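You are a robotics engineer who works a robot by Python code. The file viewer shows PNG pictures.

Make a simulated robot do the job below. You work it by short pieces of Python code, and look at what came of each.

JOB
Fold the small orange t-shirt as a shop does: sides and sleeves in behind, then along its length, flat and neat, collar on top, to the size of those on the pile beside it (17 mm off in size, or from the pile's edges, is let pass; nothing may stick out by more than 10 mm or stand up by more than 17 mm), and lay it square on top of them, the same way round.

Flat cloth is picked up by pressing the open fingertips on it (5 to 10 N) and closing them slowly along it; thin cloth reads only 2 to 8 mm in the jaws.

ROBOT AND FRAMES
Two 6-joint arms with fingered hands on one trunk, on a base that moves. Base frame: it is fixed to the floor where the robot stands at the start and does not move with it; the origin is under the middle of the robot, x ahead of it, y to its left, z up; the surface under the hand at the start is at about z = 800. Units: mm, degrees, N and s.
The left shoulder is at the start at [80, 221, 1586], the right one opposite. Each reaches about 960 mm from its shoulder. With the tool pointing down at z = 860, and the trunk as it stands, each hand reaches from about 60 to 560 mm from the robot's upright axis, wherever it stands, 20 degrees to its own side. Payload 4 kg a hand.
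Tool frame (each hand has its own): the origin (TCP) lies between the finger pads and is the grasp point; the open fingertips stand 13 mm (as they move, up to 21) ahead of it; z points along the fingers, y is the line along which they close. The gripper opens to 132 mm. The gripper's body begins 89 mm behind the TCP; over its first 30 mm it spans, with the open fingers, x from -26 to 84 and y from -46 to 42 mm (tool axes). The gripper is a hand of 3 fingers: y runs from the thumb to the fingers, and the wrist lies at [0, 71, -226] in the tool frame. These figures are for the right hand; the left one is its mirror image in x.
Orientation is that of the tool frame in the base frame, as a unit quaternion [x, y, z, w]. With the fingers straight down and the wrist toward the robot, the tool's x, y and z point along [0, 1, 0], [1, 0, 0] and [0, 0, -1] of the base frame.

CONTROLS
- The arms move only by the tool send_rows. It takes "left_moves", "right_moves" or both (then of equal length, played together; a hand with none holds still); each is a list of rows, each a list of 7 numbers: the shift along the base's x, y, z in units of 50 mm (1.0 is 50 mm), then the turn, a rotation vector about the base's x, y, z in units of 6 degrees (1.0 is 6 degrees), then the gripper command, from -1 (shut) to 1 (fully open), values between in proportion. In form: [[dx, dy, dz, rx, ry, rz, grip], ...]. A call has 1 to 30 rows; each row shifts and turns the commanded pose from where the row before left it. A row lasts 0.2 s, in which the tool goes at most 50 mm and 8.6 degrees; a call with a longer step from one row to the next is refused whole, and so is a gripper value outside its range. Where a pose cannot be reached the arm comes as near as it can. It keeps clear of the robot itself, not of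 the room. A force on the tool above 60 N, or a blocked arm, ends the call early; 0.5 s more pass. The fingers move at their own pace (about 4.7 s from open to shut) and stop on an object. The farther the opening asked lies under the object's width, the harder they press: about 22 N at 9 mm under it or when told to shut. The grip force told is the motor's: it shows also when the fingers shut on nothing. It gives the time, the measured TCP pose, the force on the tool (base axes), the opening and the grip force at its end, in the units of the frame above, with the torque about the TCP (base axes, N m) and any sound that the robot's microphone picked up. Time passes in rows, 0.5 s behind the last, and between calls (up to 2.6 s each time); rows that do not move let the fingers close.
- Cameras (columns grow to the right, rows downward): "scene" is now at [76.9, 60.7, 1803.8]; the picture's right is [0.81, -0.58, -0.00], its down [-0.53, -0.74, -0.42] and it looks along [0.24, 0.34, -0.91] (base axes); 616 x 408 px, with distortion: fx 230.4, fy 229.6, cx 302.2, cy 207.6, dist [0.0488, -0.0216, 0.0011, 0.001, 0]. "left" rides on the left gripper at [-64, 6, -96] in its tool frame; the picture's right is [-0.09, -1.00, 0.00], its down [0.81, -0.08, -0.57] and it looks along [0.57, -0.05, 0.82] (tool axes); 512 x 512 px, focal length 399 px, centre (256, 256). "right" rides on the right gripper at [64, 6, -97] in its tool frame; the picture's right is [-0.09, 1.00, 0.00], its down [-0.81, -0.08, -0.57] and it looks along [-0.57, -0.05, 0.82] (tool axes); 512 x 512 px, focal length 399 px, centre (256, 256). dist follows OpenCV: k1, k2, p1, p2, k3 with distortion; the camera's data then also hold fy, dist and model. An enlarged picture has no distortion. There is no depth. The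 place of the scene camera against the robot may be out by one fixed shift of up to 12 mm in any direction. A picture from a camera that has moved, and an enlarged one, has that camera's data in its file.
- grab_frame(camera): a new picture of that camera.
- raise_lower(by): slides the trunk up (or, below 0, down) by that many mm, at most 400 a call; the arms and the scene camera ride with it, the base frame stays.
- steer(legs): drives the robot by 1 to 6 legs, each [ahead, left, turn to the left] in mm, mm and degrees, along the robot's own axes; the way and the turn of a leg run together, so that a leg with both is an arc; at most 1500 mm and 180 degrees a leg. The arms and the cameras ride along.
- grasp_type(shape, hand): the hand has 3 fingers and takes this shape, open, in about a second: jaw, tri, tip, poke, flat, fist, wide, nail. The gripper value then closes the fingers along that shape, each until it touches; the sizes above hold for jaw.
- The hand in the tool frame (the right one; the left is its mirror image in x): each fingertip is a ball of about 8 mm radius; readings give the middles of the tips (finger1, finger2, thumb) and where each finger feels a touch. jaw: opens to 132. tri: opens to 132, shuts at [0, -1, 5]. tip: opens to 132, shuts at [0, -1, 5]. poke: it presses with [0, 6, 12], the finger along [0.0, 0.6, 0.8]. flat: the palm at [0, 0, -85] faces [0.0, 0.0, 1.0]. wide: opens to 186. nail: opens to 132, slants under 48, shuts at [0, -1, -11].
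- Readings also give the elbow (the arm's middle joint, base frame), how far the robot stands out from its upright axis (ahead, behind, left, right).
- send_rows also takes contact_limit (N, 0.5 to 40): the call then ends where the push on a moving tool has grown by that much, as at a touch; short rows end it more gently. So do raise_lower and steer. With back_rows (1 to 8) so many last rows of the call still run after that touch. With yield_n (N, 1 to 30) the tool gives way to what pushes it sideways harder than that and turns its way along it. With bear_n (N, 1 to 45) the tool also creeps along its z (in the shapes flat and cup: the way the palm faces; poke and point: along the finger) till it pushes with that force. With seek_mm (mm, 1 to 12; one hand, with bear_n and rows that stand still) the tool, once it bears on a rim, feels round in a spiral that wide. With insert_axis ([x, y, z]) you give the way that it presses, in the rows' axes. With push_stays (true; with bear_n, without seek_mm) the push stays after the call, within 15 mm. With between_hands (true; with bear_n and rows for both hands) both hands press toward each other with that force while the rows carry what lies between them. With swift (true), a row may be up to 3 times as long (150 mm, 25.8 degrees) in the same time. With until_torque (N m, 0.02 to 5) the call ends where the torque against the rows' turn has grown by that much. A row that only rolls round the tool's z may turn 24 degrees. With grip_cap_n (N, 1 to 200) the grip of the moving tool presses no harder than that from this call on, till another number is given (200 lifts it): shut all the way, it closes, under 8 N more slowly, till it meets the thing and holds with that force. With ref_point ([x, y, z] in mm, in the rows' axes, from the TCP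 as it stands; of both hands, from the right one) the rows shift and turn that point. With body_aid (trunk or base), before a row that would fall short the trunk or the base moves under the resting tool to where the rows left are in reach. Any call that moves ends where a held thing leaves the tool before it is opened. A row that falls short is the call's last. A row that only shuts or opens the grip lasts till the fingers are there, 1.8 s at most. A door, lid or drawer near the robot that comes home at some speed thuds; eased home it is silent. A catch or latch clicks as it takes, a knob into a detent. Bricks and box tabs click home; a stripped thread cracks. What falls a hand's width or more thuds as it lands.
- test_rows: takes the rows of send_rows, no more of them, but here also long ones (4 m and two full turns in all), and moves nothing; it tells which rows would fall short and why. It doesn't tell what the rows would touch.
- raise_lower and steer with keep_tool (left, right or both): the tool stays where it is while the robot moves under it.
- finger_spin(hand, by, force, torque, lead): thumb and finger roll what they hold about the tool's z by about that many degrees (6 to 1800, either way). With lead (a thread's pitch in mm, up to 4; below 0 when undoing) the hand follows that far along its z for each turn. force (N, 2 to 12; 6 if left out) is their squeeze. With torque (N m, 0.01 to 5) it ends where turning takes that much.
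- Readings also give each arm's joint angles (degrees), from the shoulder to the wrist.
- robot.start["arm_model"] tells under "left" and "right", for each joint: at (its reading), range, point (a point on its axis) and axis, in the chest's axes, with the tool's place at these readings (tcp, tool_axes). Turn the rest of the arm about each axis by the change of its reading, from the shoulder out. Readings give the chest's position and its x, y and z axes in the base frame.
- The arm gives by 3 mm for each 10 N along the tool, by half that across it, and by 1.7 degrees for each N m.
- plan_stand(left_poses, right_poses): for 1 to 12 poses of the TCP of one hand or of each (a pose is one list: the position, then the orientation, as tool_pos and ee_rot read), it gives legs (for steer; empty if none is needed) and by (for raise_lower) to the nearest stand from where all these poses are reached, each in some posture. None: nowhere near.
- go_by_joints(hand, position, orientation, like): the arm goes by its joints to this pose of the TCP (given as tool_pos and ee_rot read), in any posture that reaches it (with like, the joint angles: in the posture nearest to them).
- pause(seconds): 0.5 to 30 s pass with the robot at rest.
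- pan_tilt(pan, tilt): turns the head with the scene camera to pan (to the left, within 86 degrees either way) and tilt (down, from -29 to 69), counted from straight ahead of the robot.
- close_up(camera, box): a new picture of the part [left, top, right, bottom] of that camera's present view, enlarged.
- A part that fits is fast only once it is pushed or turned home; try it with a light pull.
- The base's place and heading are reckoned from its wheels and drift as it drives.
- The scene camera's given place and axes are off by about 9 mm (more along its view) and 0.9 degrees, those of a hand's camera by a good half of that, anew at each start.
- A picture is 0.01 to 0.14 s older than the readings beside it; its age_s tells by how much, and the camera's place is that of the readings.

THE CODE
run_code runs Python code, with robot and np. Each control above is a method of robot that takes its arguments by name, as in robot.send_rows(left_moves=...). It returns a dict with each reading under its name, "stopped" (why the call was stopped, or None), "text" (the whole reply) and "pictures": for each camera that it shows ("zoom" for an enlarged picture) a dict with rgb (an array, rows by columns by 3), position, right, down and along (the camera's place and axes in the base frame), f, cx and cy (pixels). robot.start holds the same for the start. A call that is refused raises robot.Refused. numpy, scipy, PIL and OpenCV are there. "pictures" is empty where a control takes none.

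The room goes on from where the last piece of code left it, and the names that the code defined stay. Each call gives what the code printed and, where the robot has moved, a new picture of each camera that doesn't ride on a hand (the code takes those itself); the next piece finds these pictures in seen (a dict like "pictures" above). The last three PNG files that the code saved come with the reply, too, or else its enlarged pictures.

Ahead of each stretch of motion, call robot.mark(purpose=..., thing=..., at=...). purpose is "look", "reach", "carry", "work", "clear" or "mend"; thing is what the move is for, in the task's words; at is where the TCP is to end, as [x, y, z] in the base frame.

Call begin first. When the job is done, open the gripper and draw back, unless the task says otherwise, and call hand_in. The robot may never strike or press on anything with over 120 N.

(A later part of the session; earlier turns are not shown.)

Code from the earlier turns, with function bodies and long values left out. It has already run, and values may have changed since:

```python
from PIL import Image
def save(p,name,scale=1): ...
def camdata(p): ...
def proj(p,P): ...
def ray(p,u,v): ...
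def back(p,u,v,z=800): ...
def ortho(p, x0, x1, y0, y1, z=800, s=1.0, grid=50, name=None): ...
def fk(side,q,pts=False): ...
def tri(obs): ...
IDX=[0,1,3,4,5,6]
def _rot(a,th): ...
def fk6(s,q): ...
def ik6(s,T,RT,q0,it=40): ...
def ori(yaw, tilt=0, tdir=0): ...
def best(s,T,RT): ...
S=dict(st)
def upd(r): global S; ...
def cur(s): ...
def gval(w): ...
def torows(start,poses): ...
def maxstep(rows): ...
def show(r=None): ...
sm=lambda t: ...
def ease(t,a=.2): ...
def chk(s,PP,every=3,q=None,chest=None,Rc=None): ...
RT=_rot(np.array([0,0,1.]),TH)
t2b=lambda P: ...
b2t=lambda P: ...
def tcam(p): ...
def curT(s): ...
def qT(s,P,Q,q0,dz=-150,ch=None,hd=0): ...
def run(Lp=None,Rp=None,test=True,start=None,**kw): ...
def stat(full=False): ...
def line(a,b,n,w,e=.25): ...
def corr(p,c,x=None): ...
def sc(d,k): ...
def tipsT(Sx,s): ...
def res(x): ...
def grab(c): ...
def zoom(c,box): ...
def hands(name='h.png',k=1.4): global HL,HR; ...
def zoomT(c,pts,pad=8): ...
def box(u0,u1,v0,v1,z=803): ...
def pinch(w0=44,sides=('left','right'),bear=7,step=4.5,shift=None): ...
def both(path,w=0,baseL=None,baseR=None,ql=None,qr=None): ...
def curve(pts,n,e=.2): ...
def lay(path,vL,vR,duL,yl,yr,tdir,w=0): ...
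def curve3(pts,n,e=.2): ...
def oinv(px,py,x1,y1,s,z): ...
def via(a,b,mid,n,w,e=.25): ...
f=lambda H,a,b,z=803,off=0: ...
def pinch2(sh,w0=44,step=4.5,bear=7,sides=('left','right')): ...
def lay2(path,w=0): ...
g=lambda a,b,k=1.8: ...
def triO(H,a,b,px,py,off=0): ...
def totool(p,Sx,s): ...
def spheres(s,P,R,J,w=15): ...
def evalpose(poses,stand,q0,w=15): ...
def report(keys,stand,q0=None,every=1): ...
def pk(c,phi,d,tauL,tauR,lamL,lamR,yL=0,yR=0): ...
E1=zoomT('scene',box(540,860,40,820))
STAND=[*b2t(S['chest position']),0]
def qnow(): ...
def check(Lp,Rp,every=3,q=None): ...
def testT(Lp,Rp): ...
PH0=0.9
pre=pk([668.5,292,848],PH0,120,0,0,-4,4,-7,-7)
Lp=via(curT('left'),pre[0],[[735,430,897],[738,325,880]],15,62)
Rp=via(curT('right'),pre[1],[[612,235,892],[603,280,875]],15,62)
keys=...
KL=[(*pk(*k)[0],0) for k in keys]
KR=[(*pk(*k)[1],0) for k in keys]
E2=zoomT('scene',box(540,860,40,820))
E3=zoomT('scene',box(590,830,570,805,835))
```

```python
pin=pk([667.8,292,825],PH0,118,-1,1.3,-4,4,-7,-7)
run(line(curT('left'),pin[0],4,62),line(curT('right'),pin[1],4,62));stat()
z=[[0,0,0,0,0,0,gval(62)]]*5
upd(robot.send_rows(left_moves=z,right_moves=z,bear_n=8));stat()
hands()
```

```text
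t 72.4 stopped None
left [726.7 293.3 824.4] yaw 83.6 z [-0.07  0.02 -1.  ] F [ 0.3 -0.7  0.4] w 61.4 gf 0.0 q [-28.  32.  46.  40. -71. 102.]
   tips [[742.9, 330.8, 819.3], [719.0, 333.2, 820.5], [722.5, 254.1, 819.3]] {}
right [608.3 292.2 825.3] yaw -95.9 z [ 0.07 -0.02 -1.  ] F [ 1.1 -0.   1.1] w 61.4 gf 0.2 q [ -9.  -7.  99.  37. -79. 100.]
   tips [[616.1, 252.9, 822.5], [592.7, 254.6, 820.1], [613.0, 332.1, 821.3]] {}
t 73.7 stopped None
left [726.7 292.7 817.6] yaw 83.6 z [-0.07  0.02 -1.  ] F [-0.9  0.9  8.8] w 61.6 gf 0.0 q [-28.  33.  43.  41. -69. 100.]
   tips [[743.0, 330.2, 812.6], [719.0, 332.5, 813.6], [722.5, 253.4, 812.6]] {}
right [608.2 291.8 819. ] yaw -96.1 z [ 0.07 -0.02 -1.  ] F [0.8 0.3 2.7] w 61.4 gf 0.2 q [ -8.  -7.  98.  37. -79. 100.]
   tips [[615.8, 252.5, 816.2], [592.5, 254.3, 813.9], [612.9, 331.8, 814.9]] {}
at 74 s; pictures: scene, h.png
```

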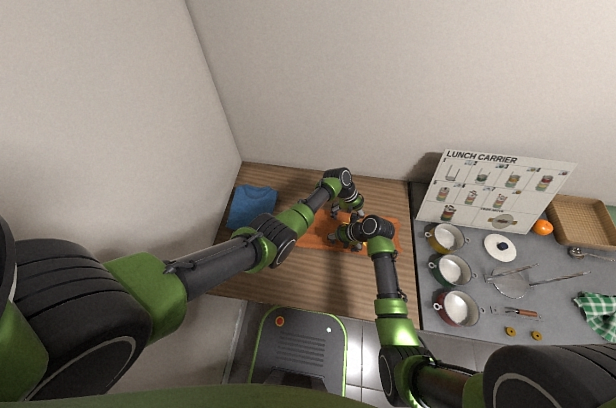

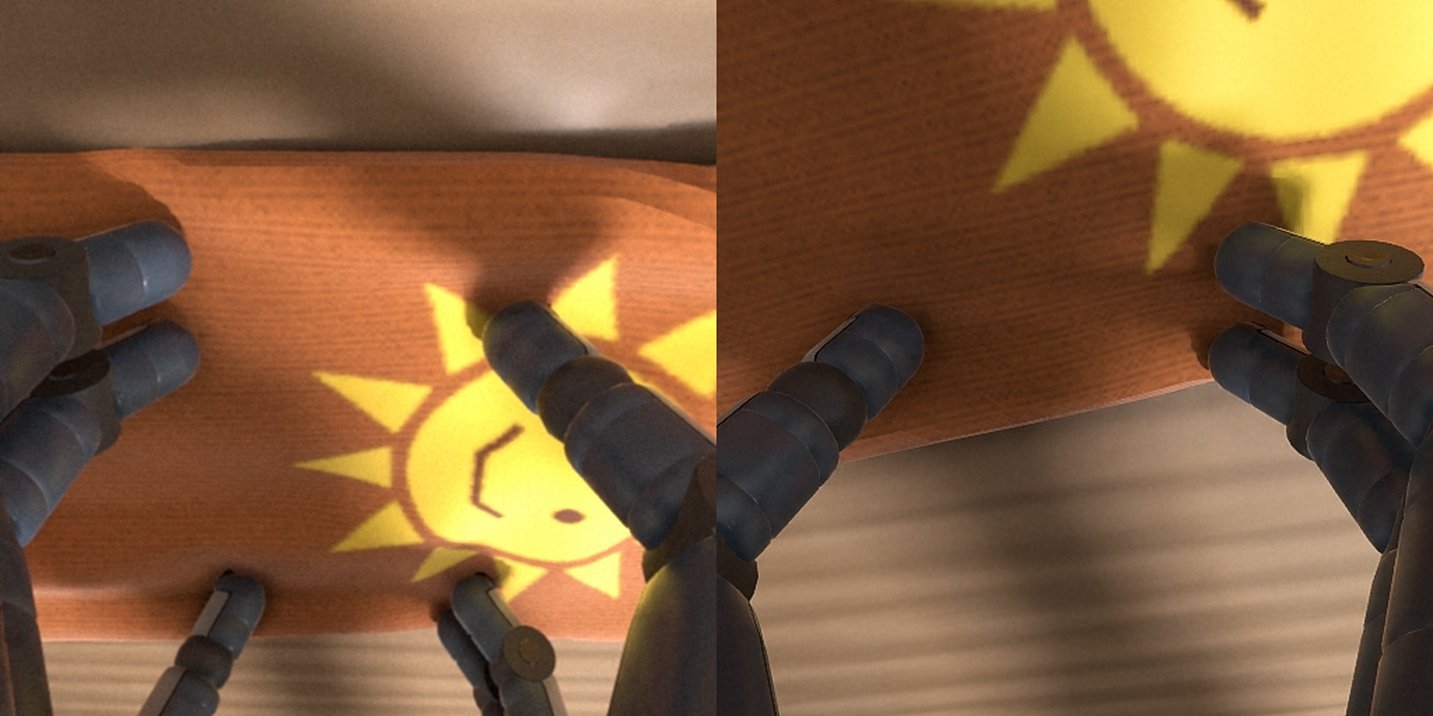

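```python
robot.mark(purpose='work',thing='orange t-shirt: pinch the half-length line',at=S['left_tool_pos'])
ws=[62]*3+list(np.arange(57.5,14,-4.5))+[0]*4
rows=[[0,0,0,0,0,0,gval(w)] for w in ws]
upd(robot.send_rows(left_moves=rows,right_moves=rows,bear_n=8));stat()
hands()
E2=zoomT('scene',box(540,800,40,520));save(E2,'z.png',1.8)
```

```text
t 80.6 stopped None
left [726.7 292.9 815.3] yaw 83.7 z [-0.07  0.02 -1.  ] F [0.1 0.5 8. ] w 16.9 gf 22.2 q [-28.  33.  43.  41. -68. 100.]
   tips [[740.1, 303.9, 811.6], [715.1, 305.6, 813.6], [726.0, 283.1, 814.5]] {}
right [609.5 291.5 815.9] yaw -95.9 z [ 0.07 -0.02 -1.  ] F [ 0.8 -2.   7.6] w 14.6 gf 22.6 q [ -8.  -7.  97.  38. -78.  99.]
   tips [[620.1, 280.3, 814.1], [596.8, 281.8, 811.6], [610.9, 301.1, 813.7]] {}
at 81 s; pictures: scene, h.png, z.png
```

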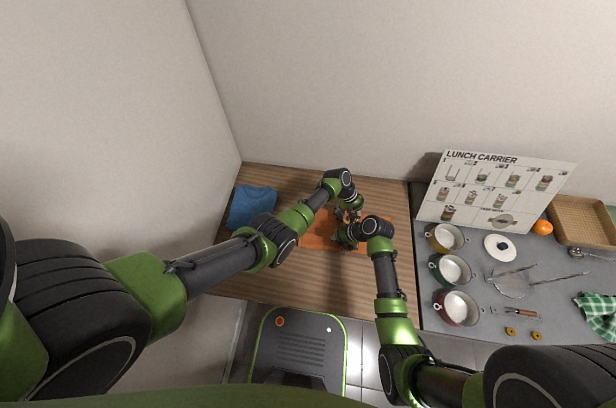

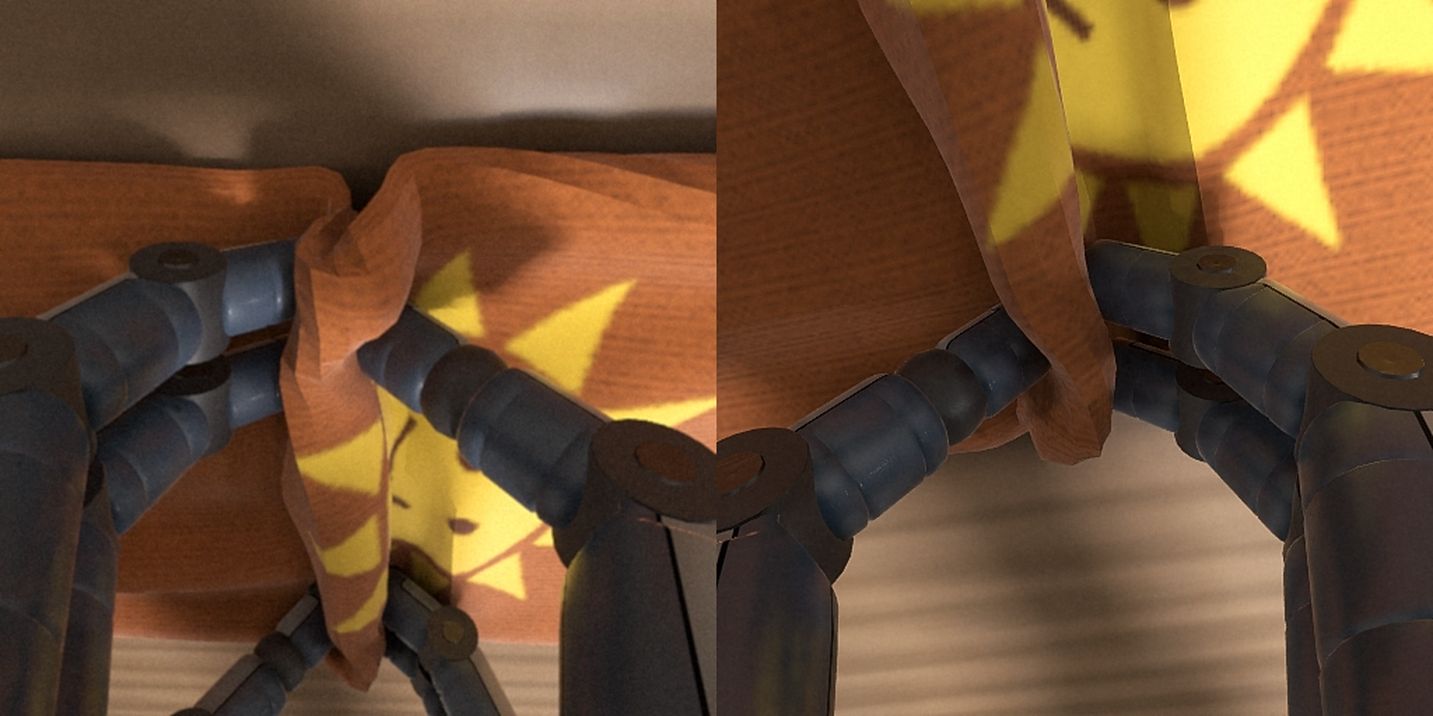

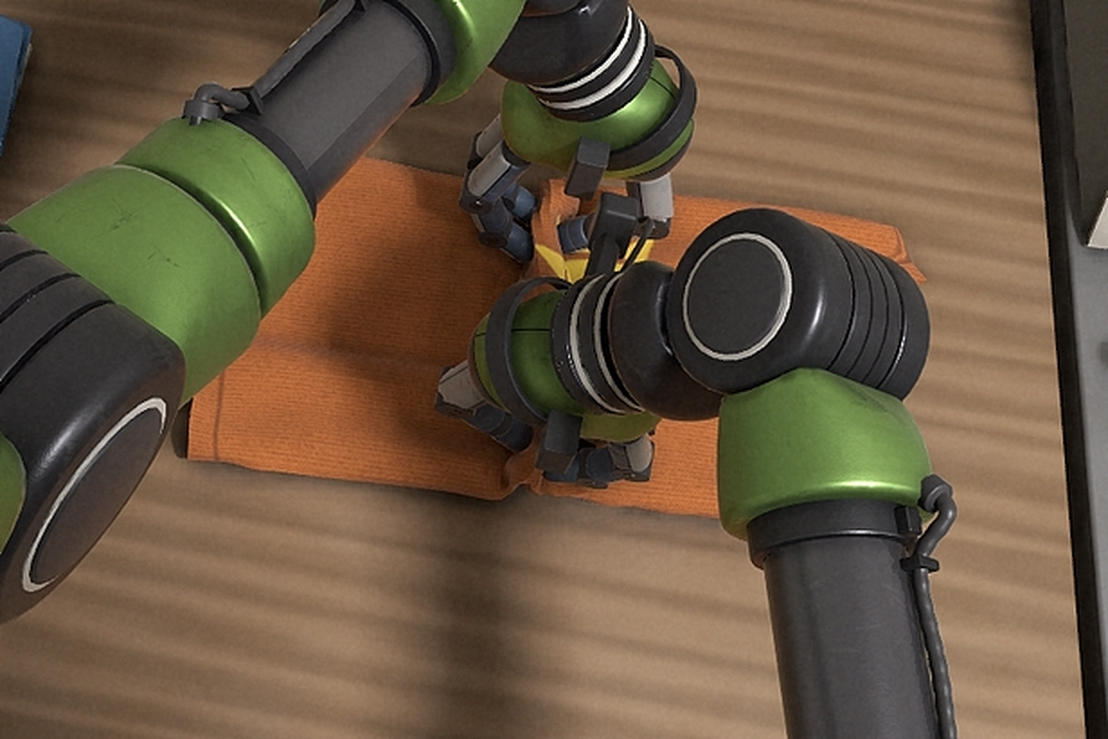

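```python
from scipy.interpolate import PchipInterpolator
def kpath(keys,n,e=.15,w=0,dzR=None):
    A=np.array([np.r_[k[0],k[1:]] for k in keys],float)
    d=np.r_[0,np.cumsum(np.sqrt((np.diff(A[:,:3],axis=0)**2).sum(1)+(2*np.diff(A[:,3]))**2+(1.5*np.diff(A[:,5:9],axis=0)**2).sum(1)))]
    f_=PchipInterpolator(d,A);Lp=[];Rp=[]
    for i in range(1,n+1):
        a=f_(min(1,float(ease(i/n,e)))*d[-1]);l,r_=pk(a[:3],*a[3:11])
        dz=a[11] if len(a)>11 else 0
        Lp.append((l[0]+[0,0,dz/2],l[1],w));Rp.append((r_[0]-[0,0,dz/2],r_[1],w))
    return Lp,Rp
K0=([668.1,292.2,817],PH0,117.5,-1,1.3,-4,4,-7,-7,0)
K1=([670,293,935],1,119,0,3,-2,8,-7,-7,1)
Lp,Rp=kpath([K0,K1],10);check(Lp,Rp,0)
robot.mark(purpose='work',thing='orange t-shirt: fold along its length by lifting its middle',at=t2b([740,330,1050]).round().tolist())
run(Lp,Rp);stat()
hands()
E2=zoomT('scene',box(540,800,100,480));save(E2,'z.png',1.8)
```

```text
min gap, wall, table, max dq [  2. 134.  24.   4.]
t 83.3 stopped None
left [728.3 294.6 931.9] yaw 83.7 z [-0.04 -0.01 -1.  ] F [-0.6 -0.1 -0.3] w 15.5 gf 22.3 q [-27.  27.  72.  38. -85. 114.]
   tips [[741.0, 304.6, 927.8], [717.9, 307.0, 929.4], [727.6, 284.8, 931.4]] {}
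right [610.  291.3 931.2] yaw -96.4 z [ 0.14 -0.05 -0.99] F [ 1.1 -0.2  0.1] w 11.9 gf 22.0 q [-10.  -8. 118.  34. -90. 109.]
   tips [[620.7, 280.0, 929.3], [597.7, 282.8, 925.6], [610.9, 300.9, 929.1]] {}
at 83 s; pictures: scene, h.png, z.png
```

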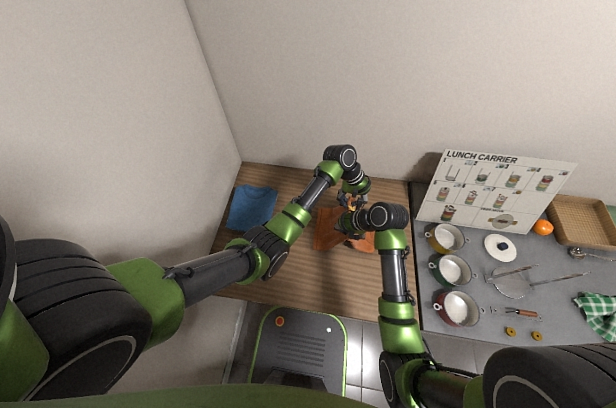

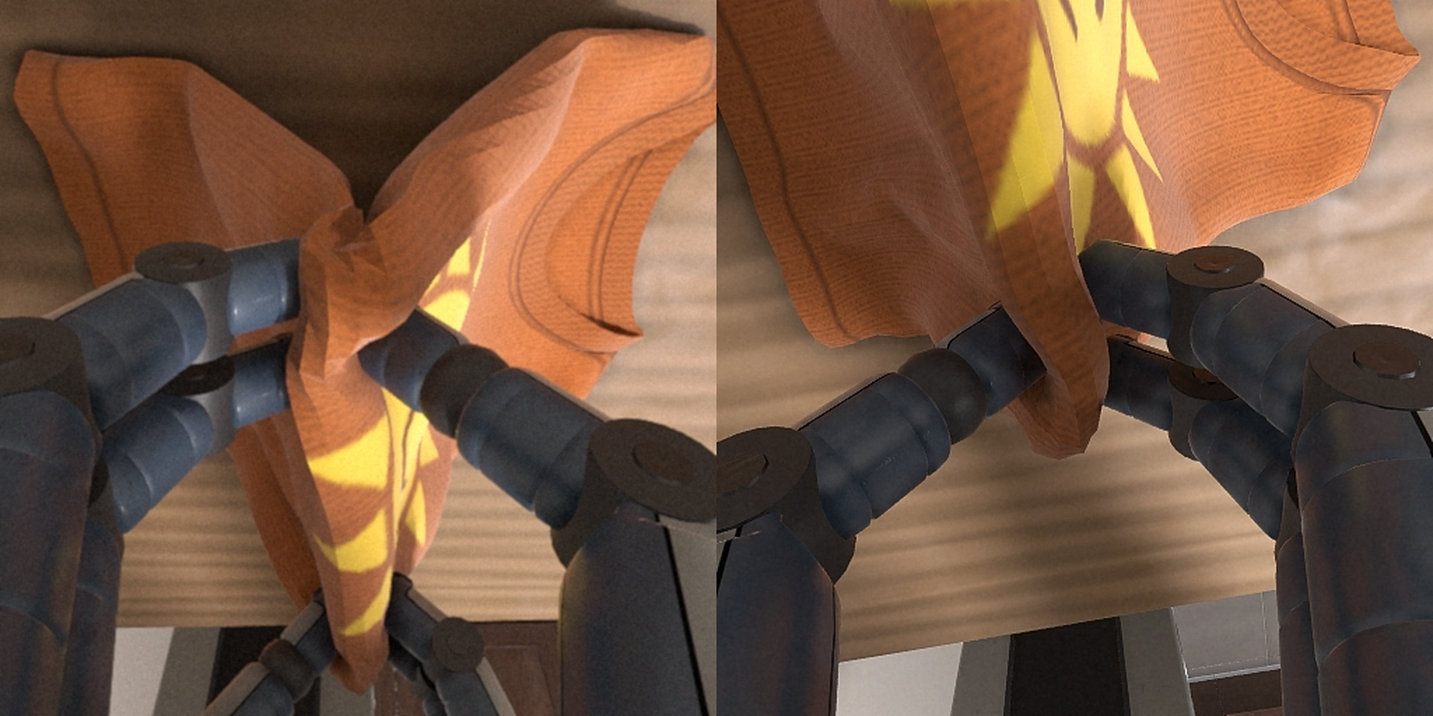

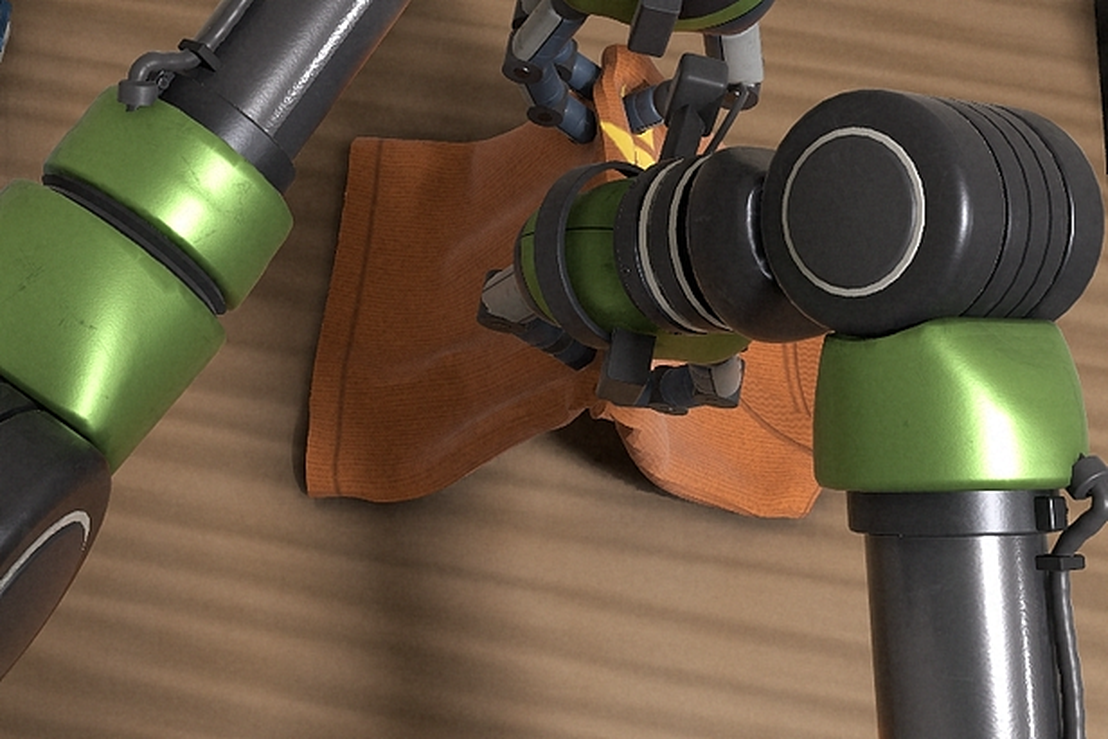

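```python
K1=([669.2,293,932],1,118.5,0,3,-2,8,-7,-7,1)
K2=([680,305,1035],5,120,4,10,4,17,-7,-7,2)
K3=([715,380,1068],32,121,10,24,9,23,-7,-7,3)
K4=([765,490,1072],66,121,18,34,13,27,-7,-7,4)
Lp,Rp=kpath([K1,K2,K3,K4],24);check(Lp,Rp,4)
robot.mark(purpose='carry',thing='folded orange t-shirt, to the pile',at=t2b([621,735,858]).round().tolist())
run(Lp,Rp);stat()
hands()
E2=zoomT('scene',box(660,880,370,610,830)+box(700,830,400,580,1080));save(E2,'z.png',1.8)
```

```text
0 [728. 294. 936.] [610. 292. 935.] [-27  28  71  38 -85 113] [-10  -7 117  34 -90 110] [0. 0.] gap 4 (17, 15) wall 134 tb 137
4 [732. 299. 998.] [613. 294. 996.] [-26  27  83  38 -90 118] [-13  -6 127  30 -95 113] [0. 0.] gap 6 (17, 15) wall 133 tb 198
8 [ 743.  319. 1044.] [ 624.  304. 1042.] [-24  26  92  38 -92 122] [ -18   -3  131   23 -100  113] [0. 0.] gap 7 (17, 15) wall 132 tb 229
12 [ 762.  392. 1067.] [ 654.  338. 1064.] [-18  20 104  32 -86 132] [ -24    2  128   20 -104   99] [0. 0.] gap 8 (17, 15) wall 129 tb 233
16 [ 776.  460. 1072.] [ 689.  376. 1069.] [-12  15 111  25 -79 140] [ -26    6  123   20 -104   84] [0. 0.] gap 8 (17, 15) wall 127 tb 237
20 [ 786.  525. 1074.] [ 728.  419. 1070.] [ -8  11 115  16 -72 147] [ -26   11  115   24 -103   69] [0. 0.] gap 7 (17, 15) wall 126 tb 246
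min gap, wall, table, max dq [  4. 125. 137.   4.]
t 89.3 stopped None
left [ 789.9  545.7 1073.8] yaw 144.9 z [ 0.37  0.08 -0.93] F [-1.5 -1.3 -0.2] w 14.9 gf 22.1 q [ -7.  10. 117.  12. -70. 150.]
   tips [[788.0, 562.0, 1070.6], [776.4, 542.5, 1065.2], [797.7, 540.0, 1074.8]] {}
right [ 741.   436.4 1070.1] yaw -47.8 z [ 0.66  0.12 -0.74] F [0.1 0.9 0.6] w 11.0 gf 21.7 q [ -26.   13.  113.   25. -103.   65.]
   tips [[753.9, 439.6, 1077.5], [744.3, 421.7, 1064.9], [736.1, 442.8, 1064.4]] {}
at 89 s; pictures: scene, h.png, z.png
```

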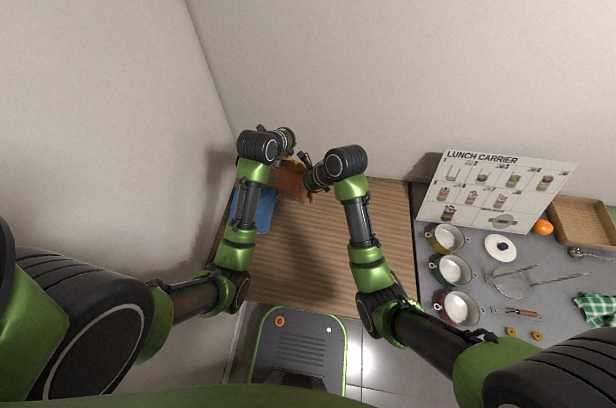

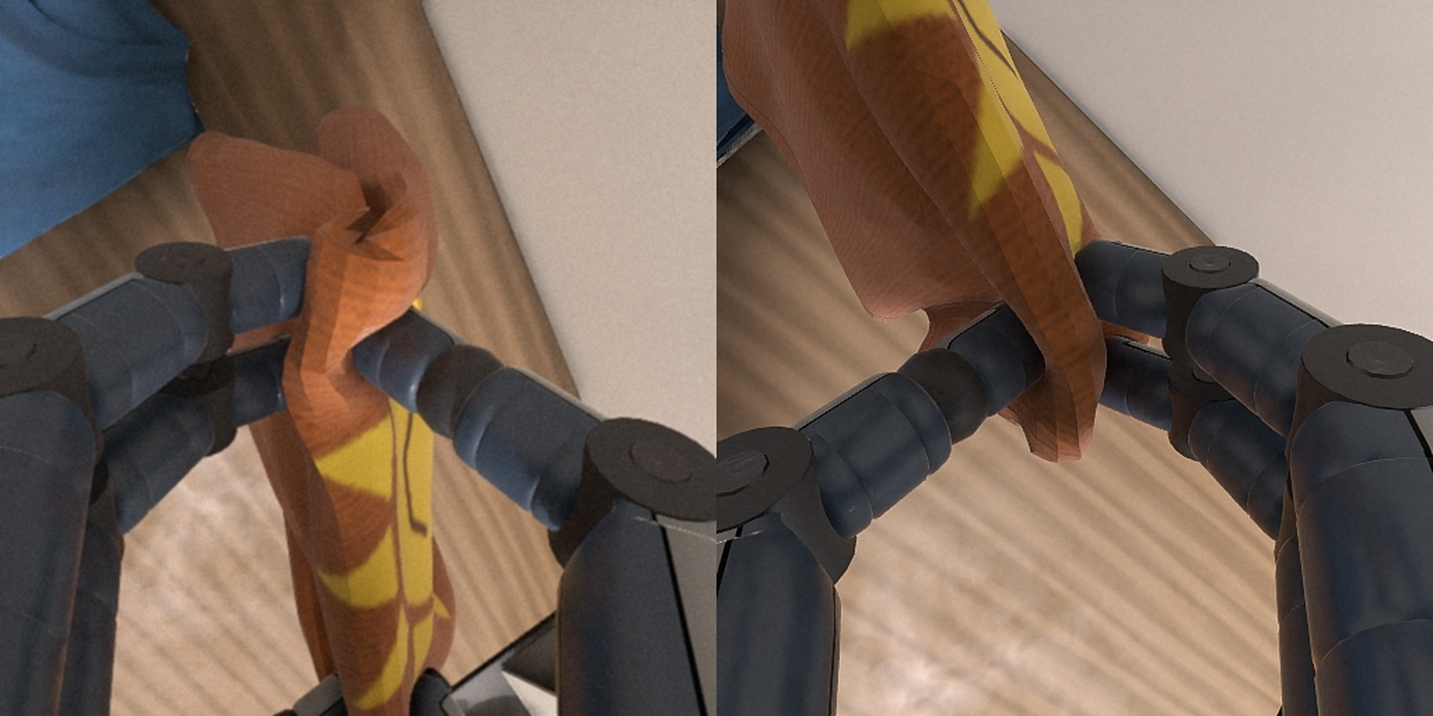

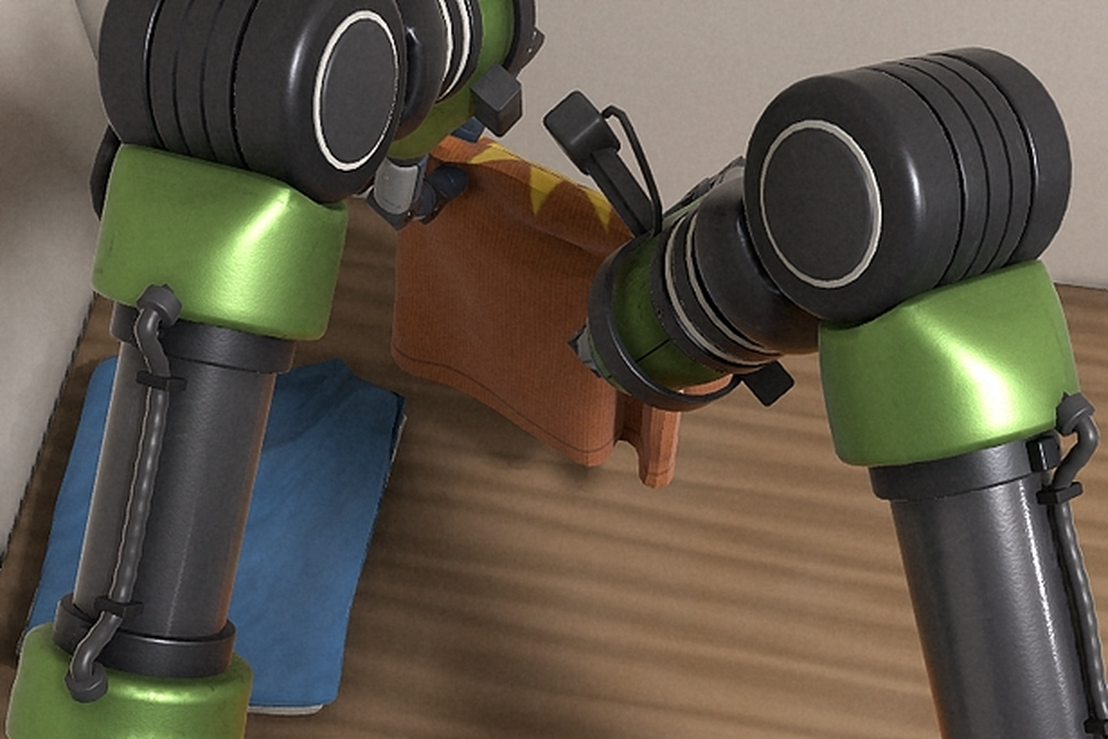

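```python
uv=[proj(grab('scene'),back(E2,a/1.8,b/1.8,850)) for a,b in((540,350),(760,520))];print(uv)
zz=zoom('scene',[uv[0][0]-30,uv[0][1]-20,uv[1][0]+10,uv[1][1]+10]);save(zz,'z.png',2)
z1=zoom('left',[110,50,340,260]);z2=zoom('right',[60,170,330,350])
Image.fromarray(np.hstack([z1['rgb'],z2['rgb']]).astype(np.uint8)).resize((1500,750),Image.LANCZOS).save('h2.png')
for nm,(a,b) in dict(hemL=(400,368),hemM=(480,398),hemR=(595,465),tube=(655,487),tubeR=(675,478)).items():
    print(nm,[back(E2,*g(a,b),z).round().tolist() for z in(850,870,890)])
print('left cam hemL',[f(HL,195,140,z).tolist() for z in(850,870,890)],'collar L',[f(HL,350,110,z).tolist() for z in(850,870,890)])
print('right cam hemR',[f(HR,872,318,z,512).tolist() for z in(850,870,890)],'tube',[f(HR,930,320,z,512).tolist() for z in(850,870,890)])
```

```text
[array([296.07411746, 185.06248413]), array([325.58997128, 207.78038313])]
hemL [[811.0, 592.0, 850.0], [799.0, 587.0, 870.0], [786.0, 583.0, 890.0]]
hemM [[798.0, 543.0, 850.0], [786.0, 540.0, 870.0], [774.0, 537.0, 890.0]]
hemR [[765.0, 472.0, 850.0], [753.0, 470.0, 870.0], [742.0, 469.0, 890.0]]
tube [[756.0, 437.0, 850.0], [745.0, 436.0, 870.0], [733.0, 436.0, 890.0]]
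tubeR [[763.0, 427.0, 850.0], [752.0, 426.0, 870.0], [740.0, 426.0, 890.0]]
left cam hemL [[795.0, 589.1, 850.0], [794.2, 589.2, 870.0], [793.4, 589.4, 890.0]] collar L [[877.6, 561.0, 850.0], [871.7, 562.8, 870.0], [865.9, 564.7, 890.0]]
right cam hemR [[743.9, 475.4, 850.0], [741.8, 474.8, 870.0], [739.6, 474.3, 890.0]] tube [[762.9, 450.4, 850.0], [759.6, 451.4, 870.0], [756.4, 452.3, 890.0]]
at 89 s; pictures: z.png, h2.png
```

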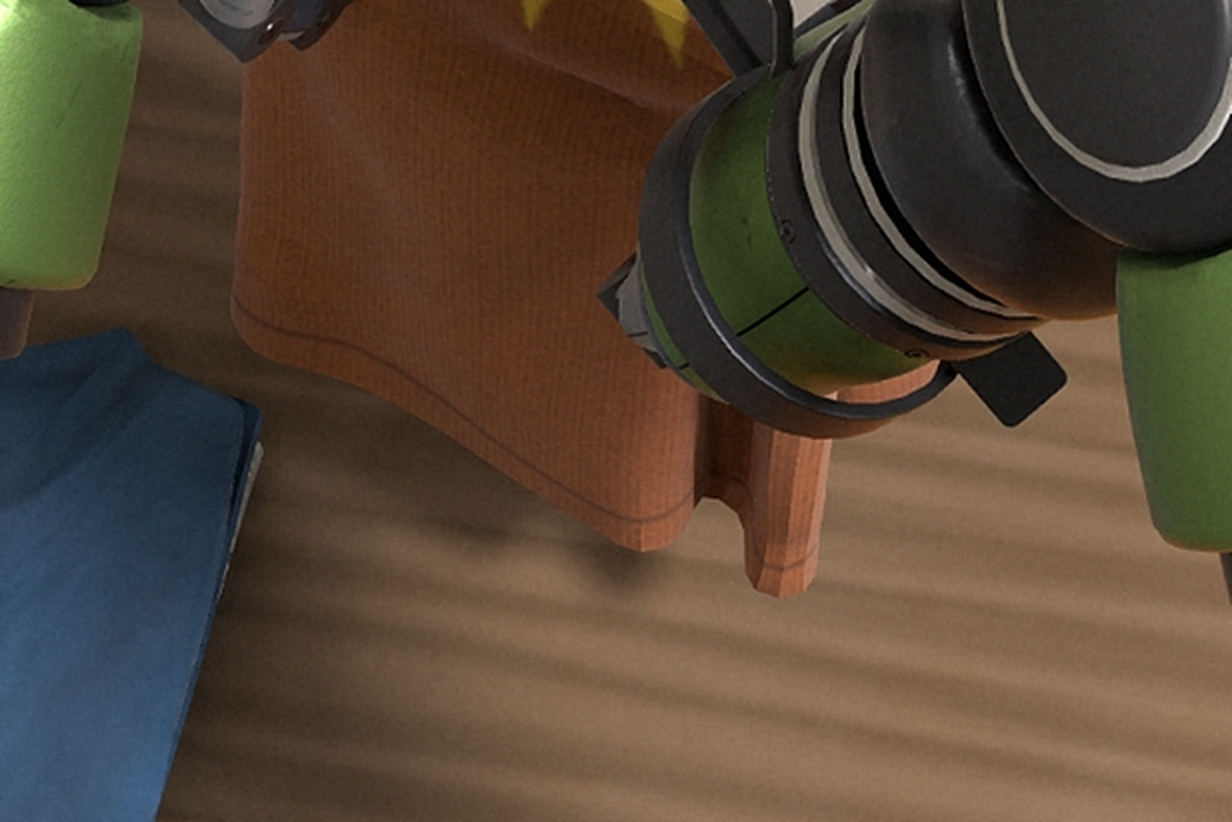

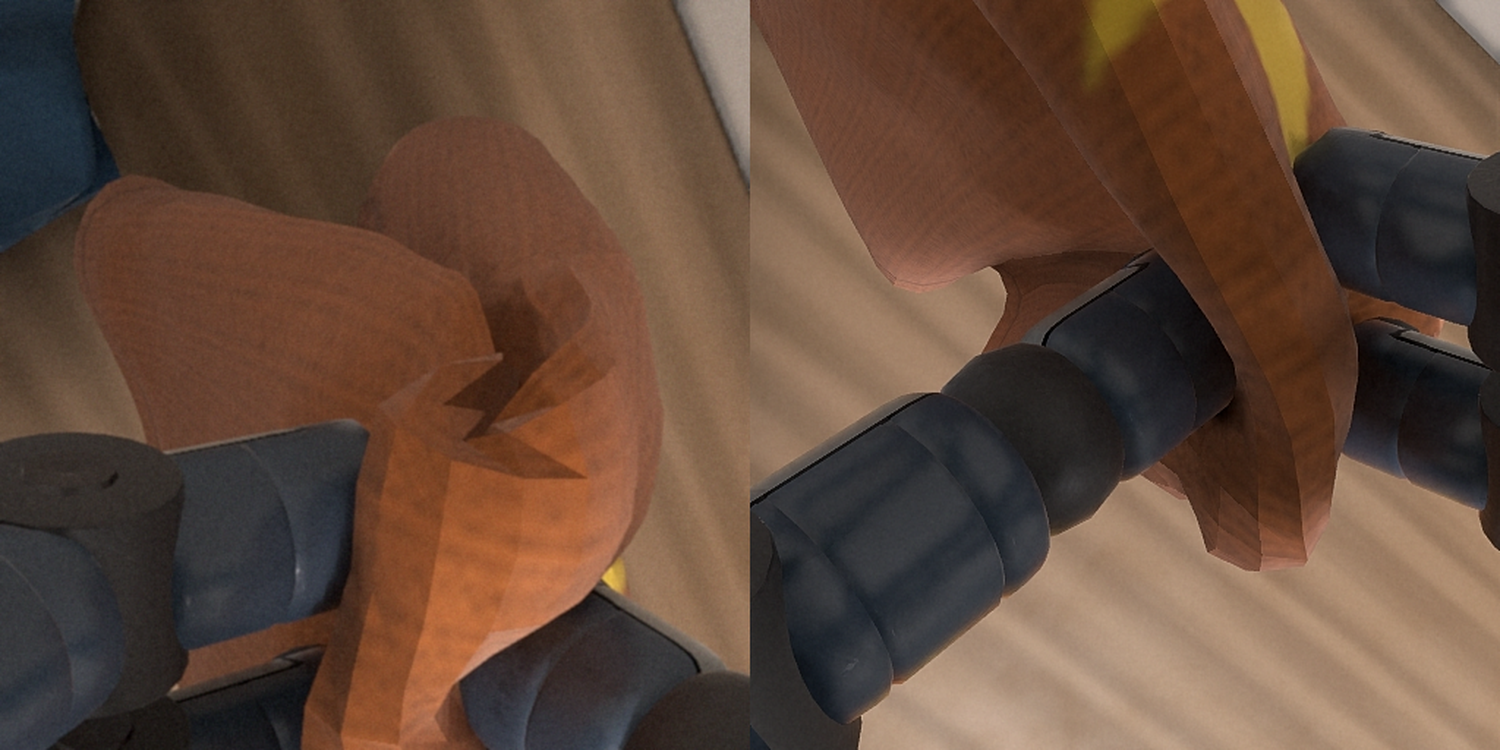

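```python
q0=qnow()
for c in([850,680,1045],[625,676,860]):
  for tL,tR in((10,45),(20,55),(20,30),(30,42),(40,25),(45,15),(30,15),(15,15),(10,30),(45,45)):
    o=[]
    for lR in(16,22,28,34):
        q,e,dm,ij,wl,wi,tb=evalpose(pk(c,91.5,121,tL,tR,20,lR,-7,-7),STAND,q0);o.append((lR,round(dm),ij[0].item(),round(max(e)),int(q[1][4])))
    print(c,tL,tR,'wall',round(wl),'qL',q[0][3:].round(),o)
```

```text
[850, 680, 1045] 10 45 wall 12 qL [ -5. -67. 158.] [(16, -1, 17, 0, -86), (22, 2, 17, 0, -84), (28, 7, 17, 0, -81), (34, 15, 17, 0, -78)]
[850, 680, 1045] 20 55 wall 11 qL [  0. -56. 154.] [(16, -7, 17, 0, -78), (22, -5, 17, 0, -75), (28, 0, 17, 0, -72), (34, 7, 17, 0, -68)]
[850, 680, 1045] 20 30 wall 11 qL [  0. -56. 154.] [(16, -18, 17, 0, -94), (22, -8, 17, 0, -93), (28, 3, 17, 0, -91), (34, 14, 17, 0, -89)]
[850, 680, 1045] 30 42 wall 9 qL [  7. -45. 148.] [(16, -18, 17, 0, -88), (22, -8, 17, 0, -86), (28, 2, 17, 0, -83), (34, 12, 17, 0, -80)]
[850, 680, 1045] 40 25 wall 6 qL [ 20. -33. 136.] [(16, 12, 13, 0, -94), (22, 23, 13, 0, -94), (28, 35, 13, 0, -93), (34, 46, 13, 0, -92)]
[850, 680, 1045] 45 15 wall 4 qL [ 31. -28. 125.] [(16, 30, 13, 22, -101), (22, 40, 13, 22, -92), (28, 50, 13, 22, -91), (34, 60, 13, 0, -90)]
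[850, 680, 1045] 30 15 wall 9 qL [  7. -45. 148.] [(16, 9, 13, 22, -101), (22, 21, 13, 22, -92), (28, 33, 13, 22, -91), (34, 44, 13, 0, -90)]
[850, 680, 1045] 15 15 wall 12 qL [ -3. -62. 156.] [(16, -7, 17, 22, -101), (22, 1, 17, 22, -92), (28, 11, 17, 22, -91), (34, 22, 17, 0, -90)]
[850, 680, 1045] 10 30 wall 12 qL [ -5. -67. 158.] [(16, -20, 17, 0, -94), (22, -10, 17, 0, -93), (28, 1, 17, 0, -91), (34, 12, 17, 0, -89)]
[850, 680, 1045] 45 45 wall 4 qL [ 31. -28. 125.] [(16, 1, 13, 0, -86), (22, 12, 13, 0, -84), (28, 22, 17, 0, -81), (34, 31, 17, 0, -78)]
[625, 676, 860] 10 45 wall 16 qL [ -1. -41. 154.] [(16, -1, 17, 0, -70), (22, 2, 17, 0, -65), (28, 7, 17, 0, -60), (34, 15, 17, 0, -55)]
[625, 676, 860] 20 55 wall 15 qL [ 12. -28. 140.] [(16, -7, 17, 0, -61), (22, -5, 17, 0, -56), (28, 0, 17, 0, -50), (34, 7, 17, 0, -44)]
[625, 676, 860] 20 30 wall 15 qL [ 12. -28. 140.] [(16, -18, 17, 0, -83), (22, -8, 17, 0, -79), (28, 3, 17, 0, -76), (34, 14, 17, 0, -72)]
[625, 676, 860] 30 42 wall 13 qL [ 47. -19. 104.] [(16, -18, 17, 0, -73), (22, -8, 17, 0, -68), (28, 2, 17, 0, -63), (34, 12, 17, 0, -59)]
[625, 676, 860] 40 25 wall 10 qL [ 94. -23.  55.] [(16, 12, 13, 0, -87), (22, 23, 13, 0, -84), (28, 35, 13, 0, -80), (34, 46, 13, 0, -77)]
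[625, 676, 860] 45 15 wall 8 qL [108. -30.  42.] [(16, 30, 13, 0, -93), (22, 40, 13, 0, -91), (28, 50, 13, 0, -89), (34, 60, 13, 0, -87)]
[625, 676, 860] 30 15 wall 13 qL [ 47. -19. 104.] [(16, 9, 13, 0, -93), (22, 21, 13, 0, -91), (28, 33, 13, 0, -89), (34, 44, 13, 0, -87)]
[625, 676, 860] 15 15 wall 16 qL [  4. -34. 149.] [(16, -7, 17, 0, -93), (22, 1, 17, 0, -91), (28, 11, 17, 0, -89), (34, 22, 17, 0, -87)]
[625, 676, 860] 10 30 wall 16 qL [ -1. -41. 154.] [(16, -20, 17, 0, -83), (22, -10, 17, 0, -79), (28, 1, 17, 0, -76), (34, 12, 17, 0, -72)]
[625, 676, 860] 45 45 wall 8 qL [108. -30.  42.] [(16, 1, 13, 0, -70), (22, 12, 13, 0, -65), (28, 22, 17, 0, -60), (34, 31, 17, 0, -55)]
at 89 s; pictures: none, as the robot has not moved
```

```python
K4=([765.4,491,1072],66,120.5,18,34,13,27,-7,-7,4)
K5=([795,580,1070],80,121,28,28,13,26,-7,-7,4)
K6=([815,635,1064],88,121,36,25,13,19,-7,-7,3)
K7=([828,665,1050],91.5,121,37,24,13,15,-7,-7,3)
Lp,Rp=kpath([K4,K5,K6,K7],16);check(Lp,Rp,3)
run(Lp,Rp);stat()
hands()
E2=zoomT('scene',box(600,920,560,800,830)+box(780,860,570,770,1060));save(E2,'z.png',1.8)
```

```text
0 [ 790.  549. 1074.] [ 742.  439. 1070.] [ -6  10 116  13 -69 150] [ -26   14  111   25 -103   64] [0. 0.] gap 6 (17, 15) wall 125 tb 244
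3 [ 796.  585. 1074.] [ 759.  471. 1070.] [ -2   8 116  13 -65 150] [ -26   19  104   29 -104   60] [0. 0.] gap 9 (17, 15) wall 124 tb 241
6 [ 803.  626. 1072.] [ 778.  508. 1068.] [  2   6 116  14 -58 149] [ -27   26   93   32 -106   55] [0. 0.] gap 15 (17, 15) wall 102 tb 238
9 [ 811.  666. 1070.] [ 798.  546. 1066.] [  6   4 115  16 -50 148] [ -29   34   80   32 -107   50] [0. 0.] gap 21 (17, 15) wall 64 tb 235
12 [ 820.  704. 1063.] [ 818.  583. 1060.] [ 10   3 113  18 -42 146] [ -32   45   62   28 -106   44] [0. 0.] gap 20 (13, 15) wall 29 tb 234
15 [ 826.  725. 1052.] [ 830.  605. 1048.] [ 12   4 109  19 -39 145] [ -33   51   48   25 -102   40] [0. 0.] gap 15 (13, 15) wall 10 tb 232
min gap, wall, table, max dq [  6.  10. 232.   7.]
t 93.9 stopped None
left [ 826.1  725.2 1052. ] yaw 163.8 z [ 0.6   0.19 -0.78] F [-1.8 -1.1 -0.5] w 13.7 gf 21.8 q [ 12.   3. 111.  18. -40. 146.]
   tips [[821.3, 739.4, 1047.1], [818.9, 717.4, 1040.1], [834.6, 722.7, 1056.0]] {}
right [ 829.2  603.1 1048.8] yaw -12.0 z [ 0.4   0.24 -0.88] F [-0.5  1.2  1.2] w 10.9 gf 21.8 q [ -33.   49.   53.   25. -105.   41.]
   tips [[839.8, 613.5, 1052.5], [838.7, 590.9, 1044.8], [821.0, 605.0, 1043.7]] {}
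at 94 s; pictures: scene, h.png, z.png
```

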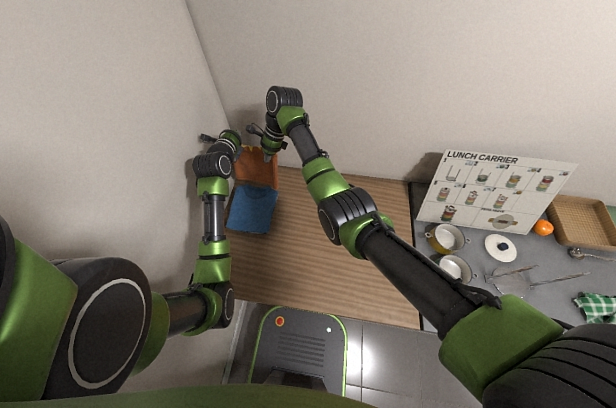

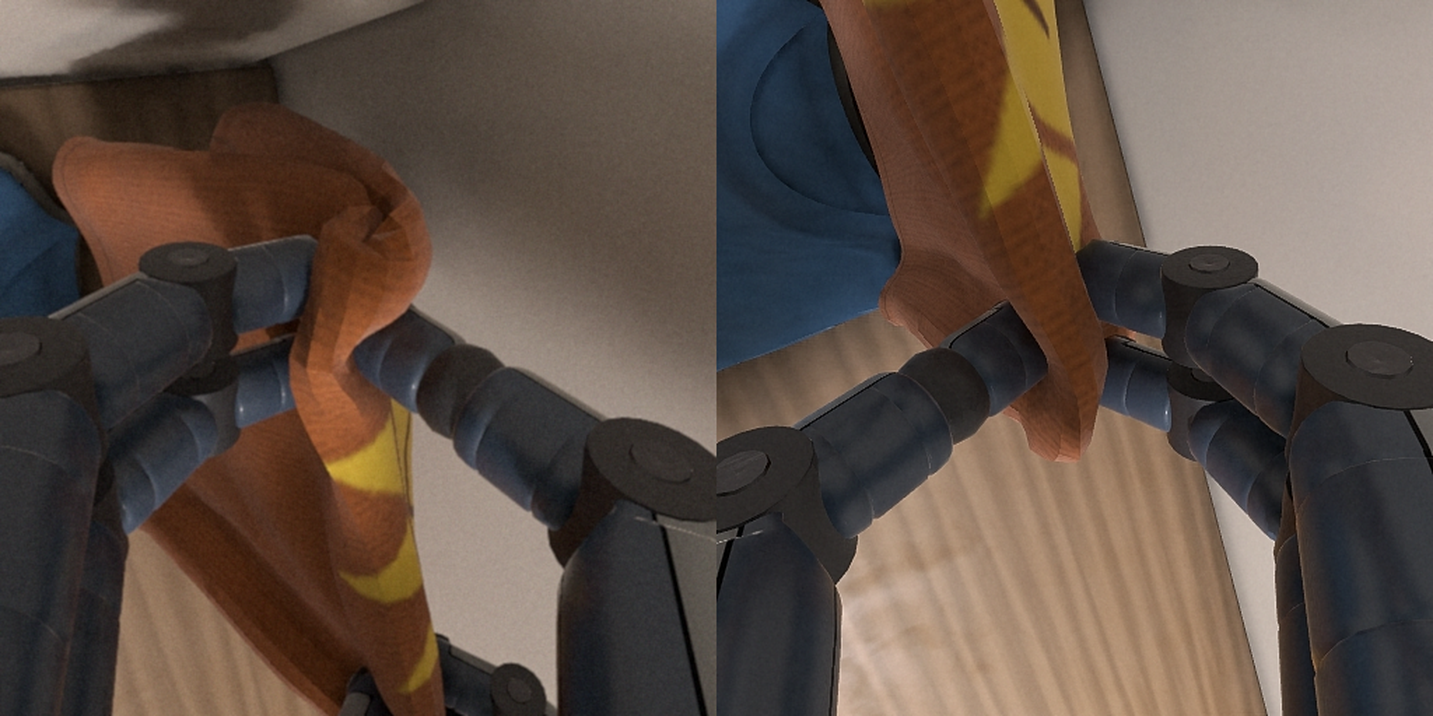

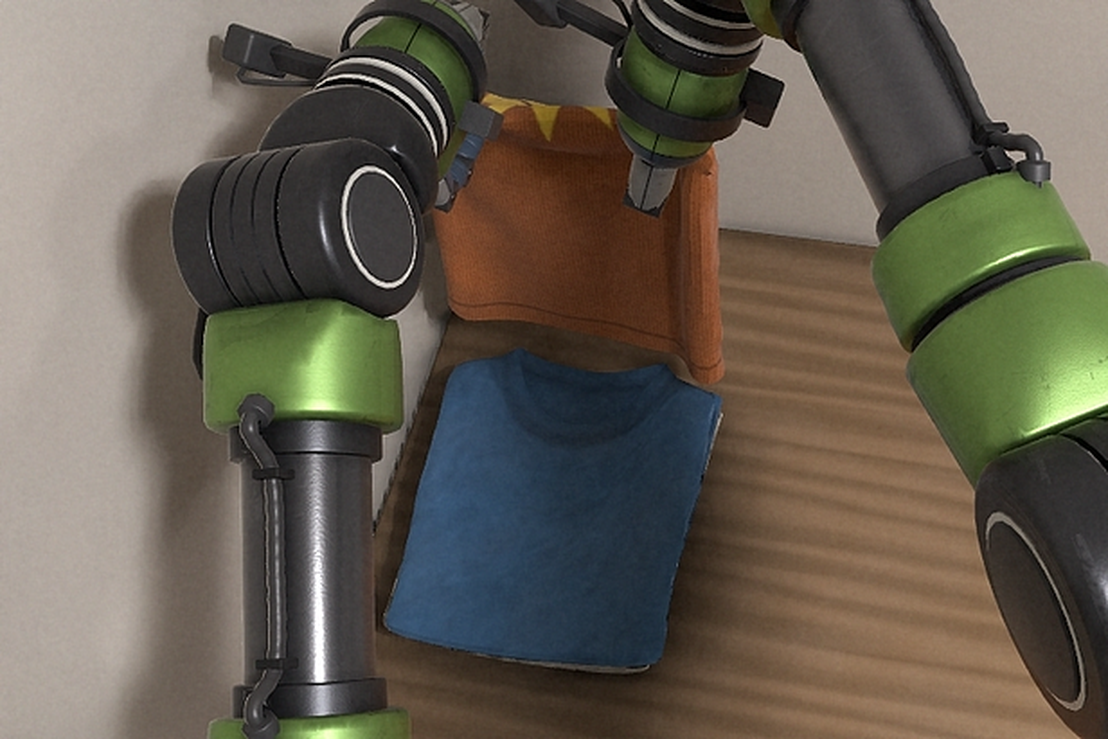

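```python
g14=lambda a,b,off=0:((a+.5)/1.4-.5-off,(b+.5)/1.4-.5)
print(tri([(E2,*g(460,318)),(HL,*g14(56,165))]));print(tri([(E2,*g(710,382)),(HR,*g14(881,303,512))]))
for nm,(a,b) in dict(hemL=(450,308),hemM=(580,332),hemR=(722,378)).items():
    print(nm,[back(E2,*g(a,b),z).round().tolist() for z in(845,855,865)])
print('collar L',[f(HL,245,102,z).tolist() for z in(830,845,860)],'hem L',[f(HL,75,137,z).tolist() for z in(850,860)])
print('wall',f(HL,272,60,800),f(HL,100,78,800))
z1=zoom('left',[0,40,330,260]);z2=zoom('right',[60,120,300,340])
Image.fromarray(np.hstack([z1['rgb'],z2['rgb']]).astype(np.uint8)).resize((1500,750),Image.LANCZOS).save('h2.png')
zz=zoomT('scene',box(780,880,570,790,850)+box(820,840,600,740,1000));save(zz,'z.png',1.8)
```

```text
(array([814.64615579, 763.19159798, 868.57618758]), [np.float64(0.2), np.float64(0.2)])
(array([791.57598439, 595.39210488, 864.18162084]), [np.float64(4.2), np.float64(4.2)])
hemL [[837.0, 782.0, 845.0], [831.0, 778.0, 855.0], [824.0, 773.0, 865.0]]
hemM [[831.0, 690.0, 845.0], [825.0, 687.0, 855.0], [818.0, 684.0, 865.0]]
hemR [[810.0, 589.0, 845.0], [804.0, 587.0, 855.0], [797.0, 585.0, 865.0]]
collar L [[925.6, 779.9, 830.0], [918.1, 779.3, 845.0], [910.6, 778.6, 860.0]] hem L [[828.9, 773.4, 850.0], [826.9, 773.1, 860.0]]
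wall [964.4 802.6 800. ] [860.1 800.8 800. ]
at 94 s; pictures: h2.png, z.png
```

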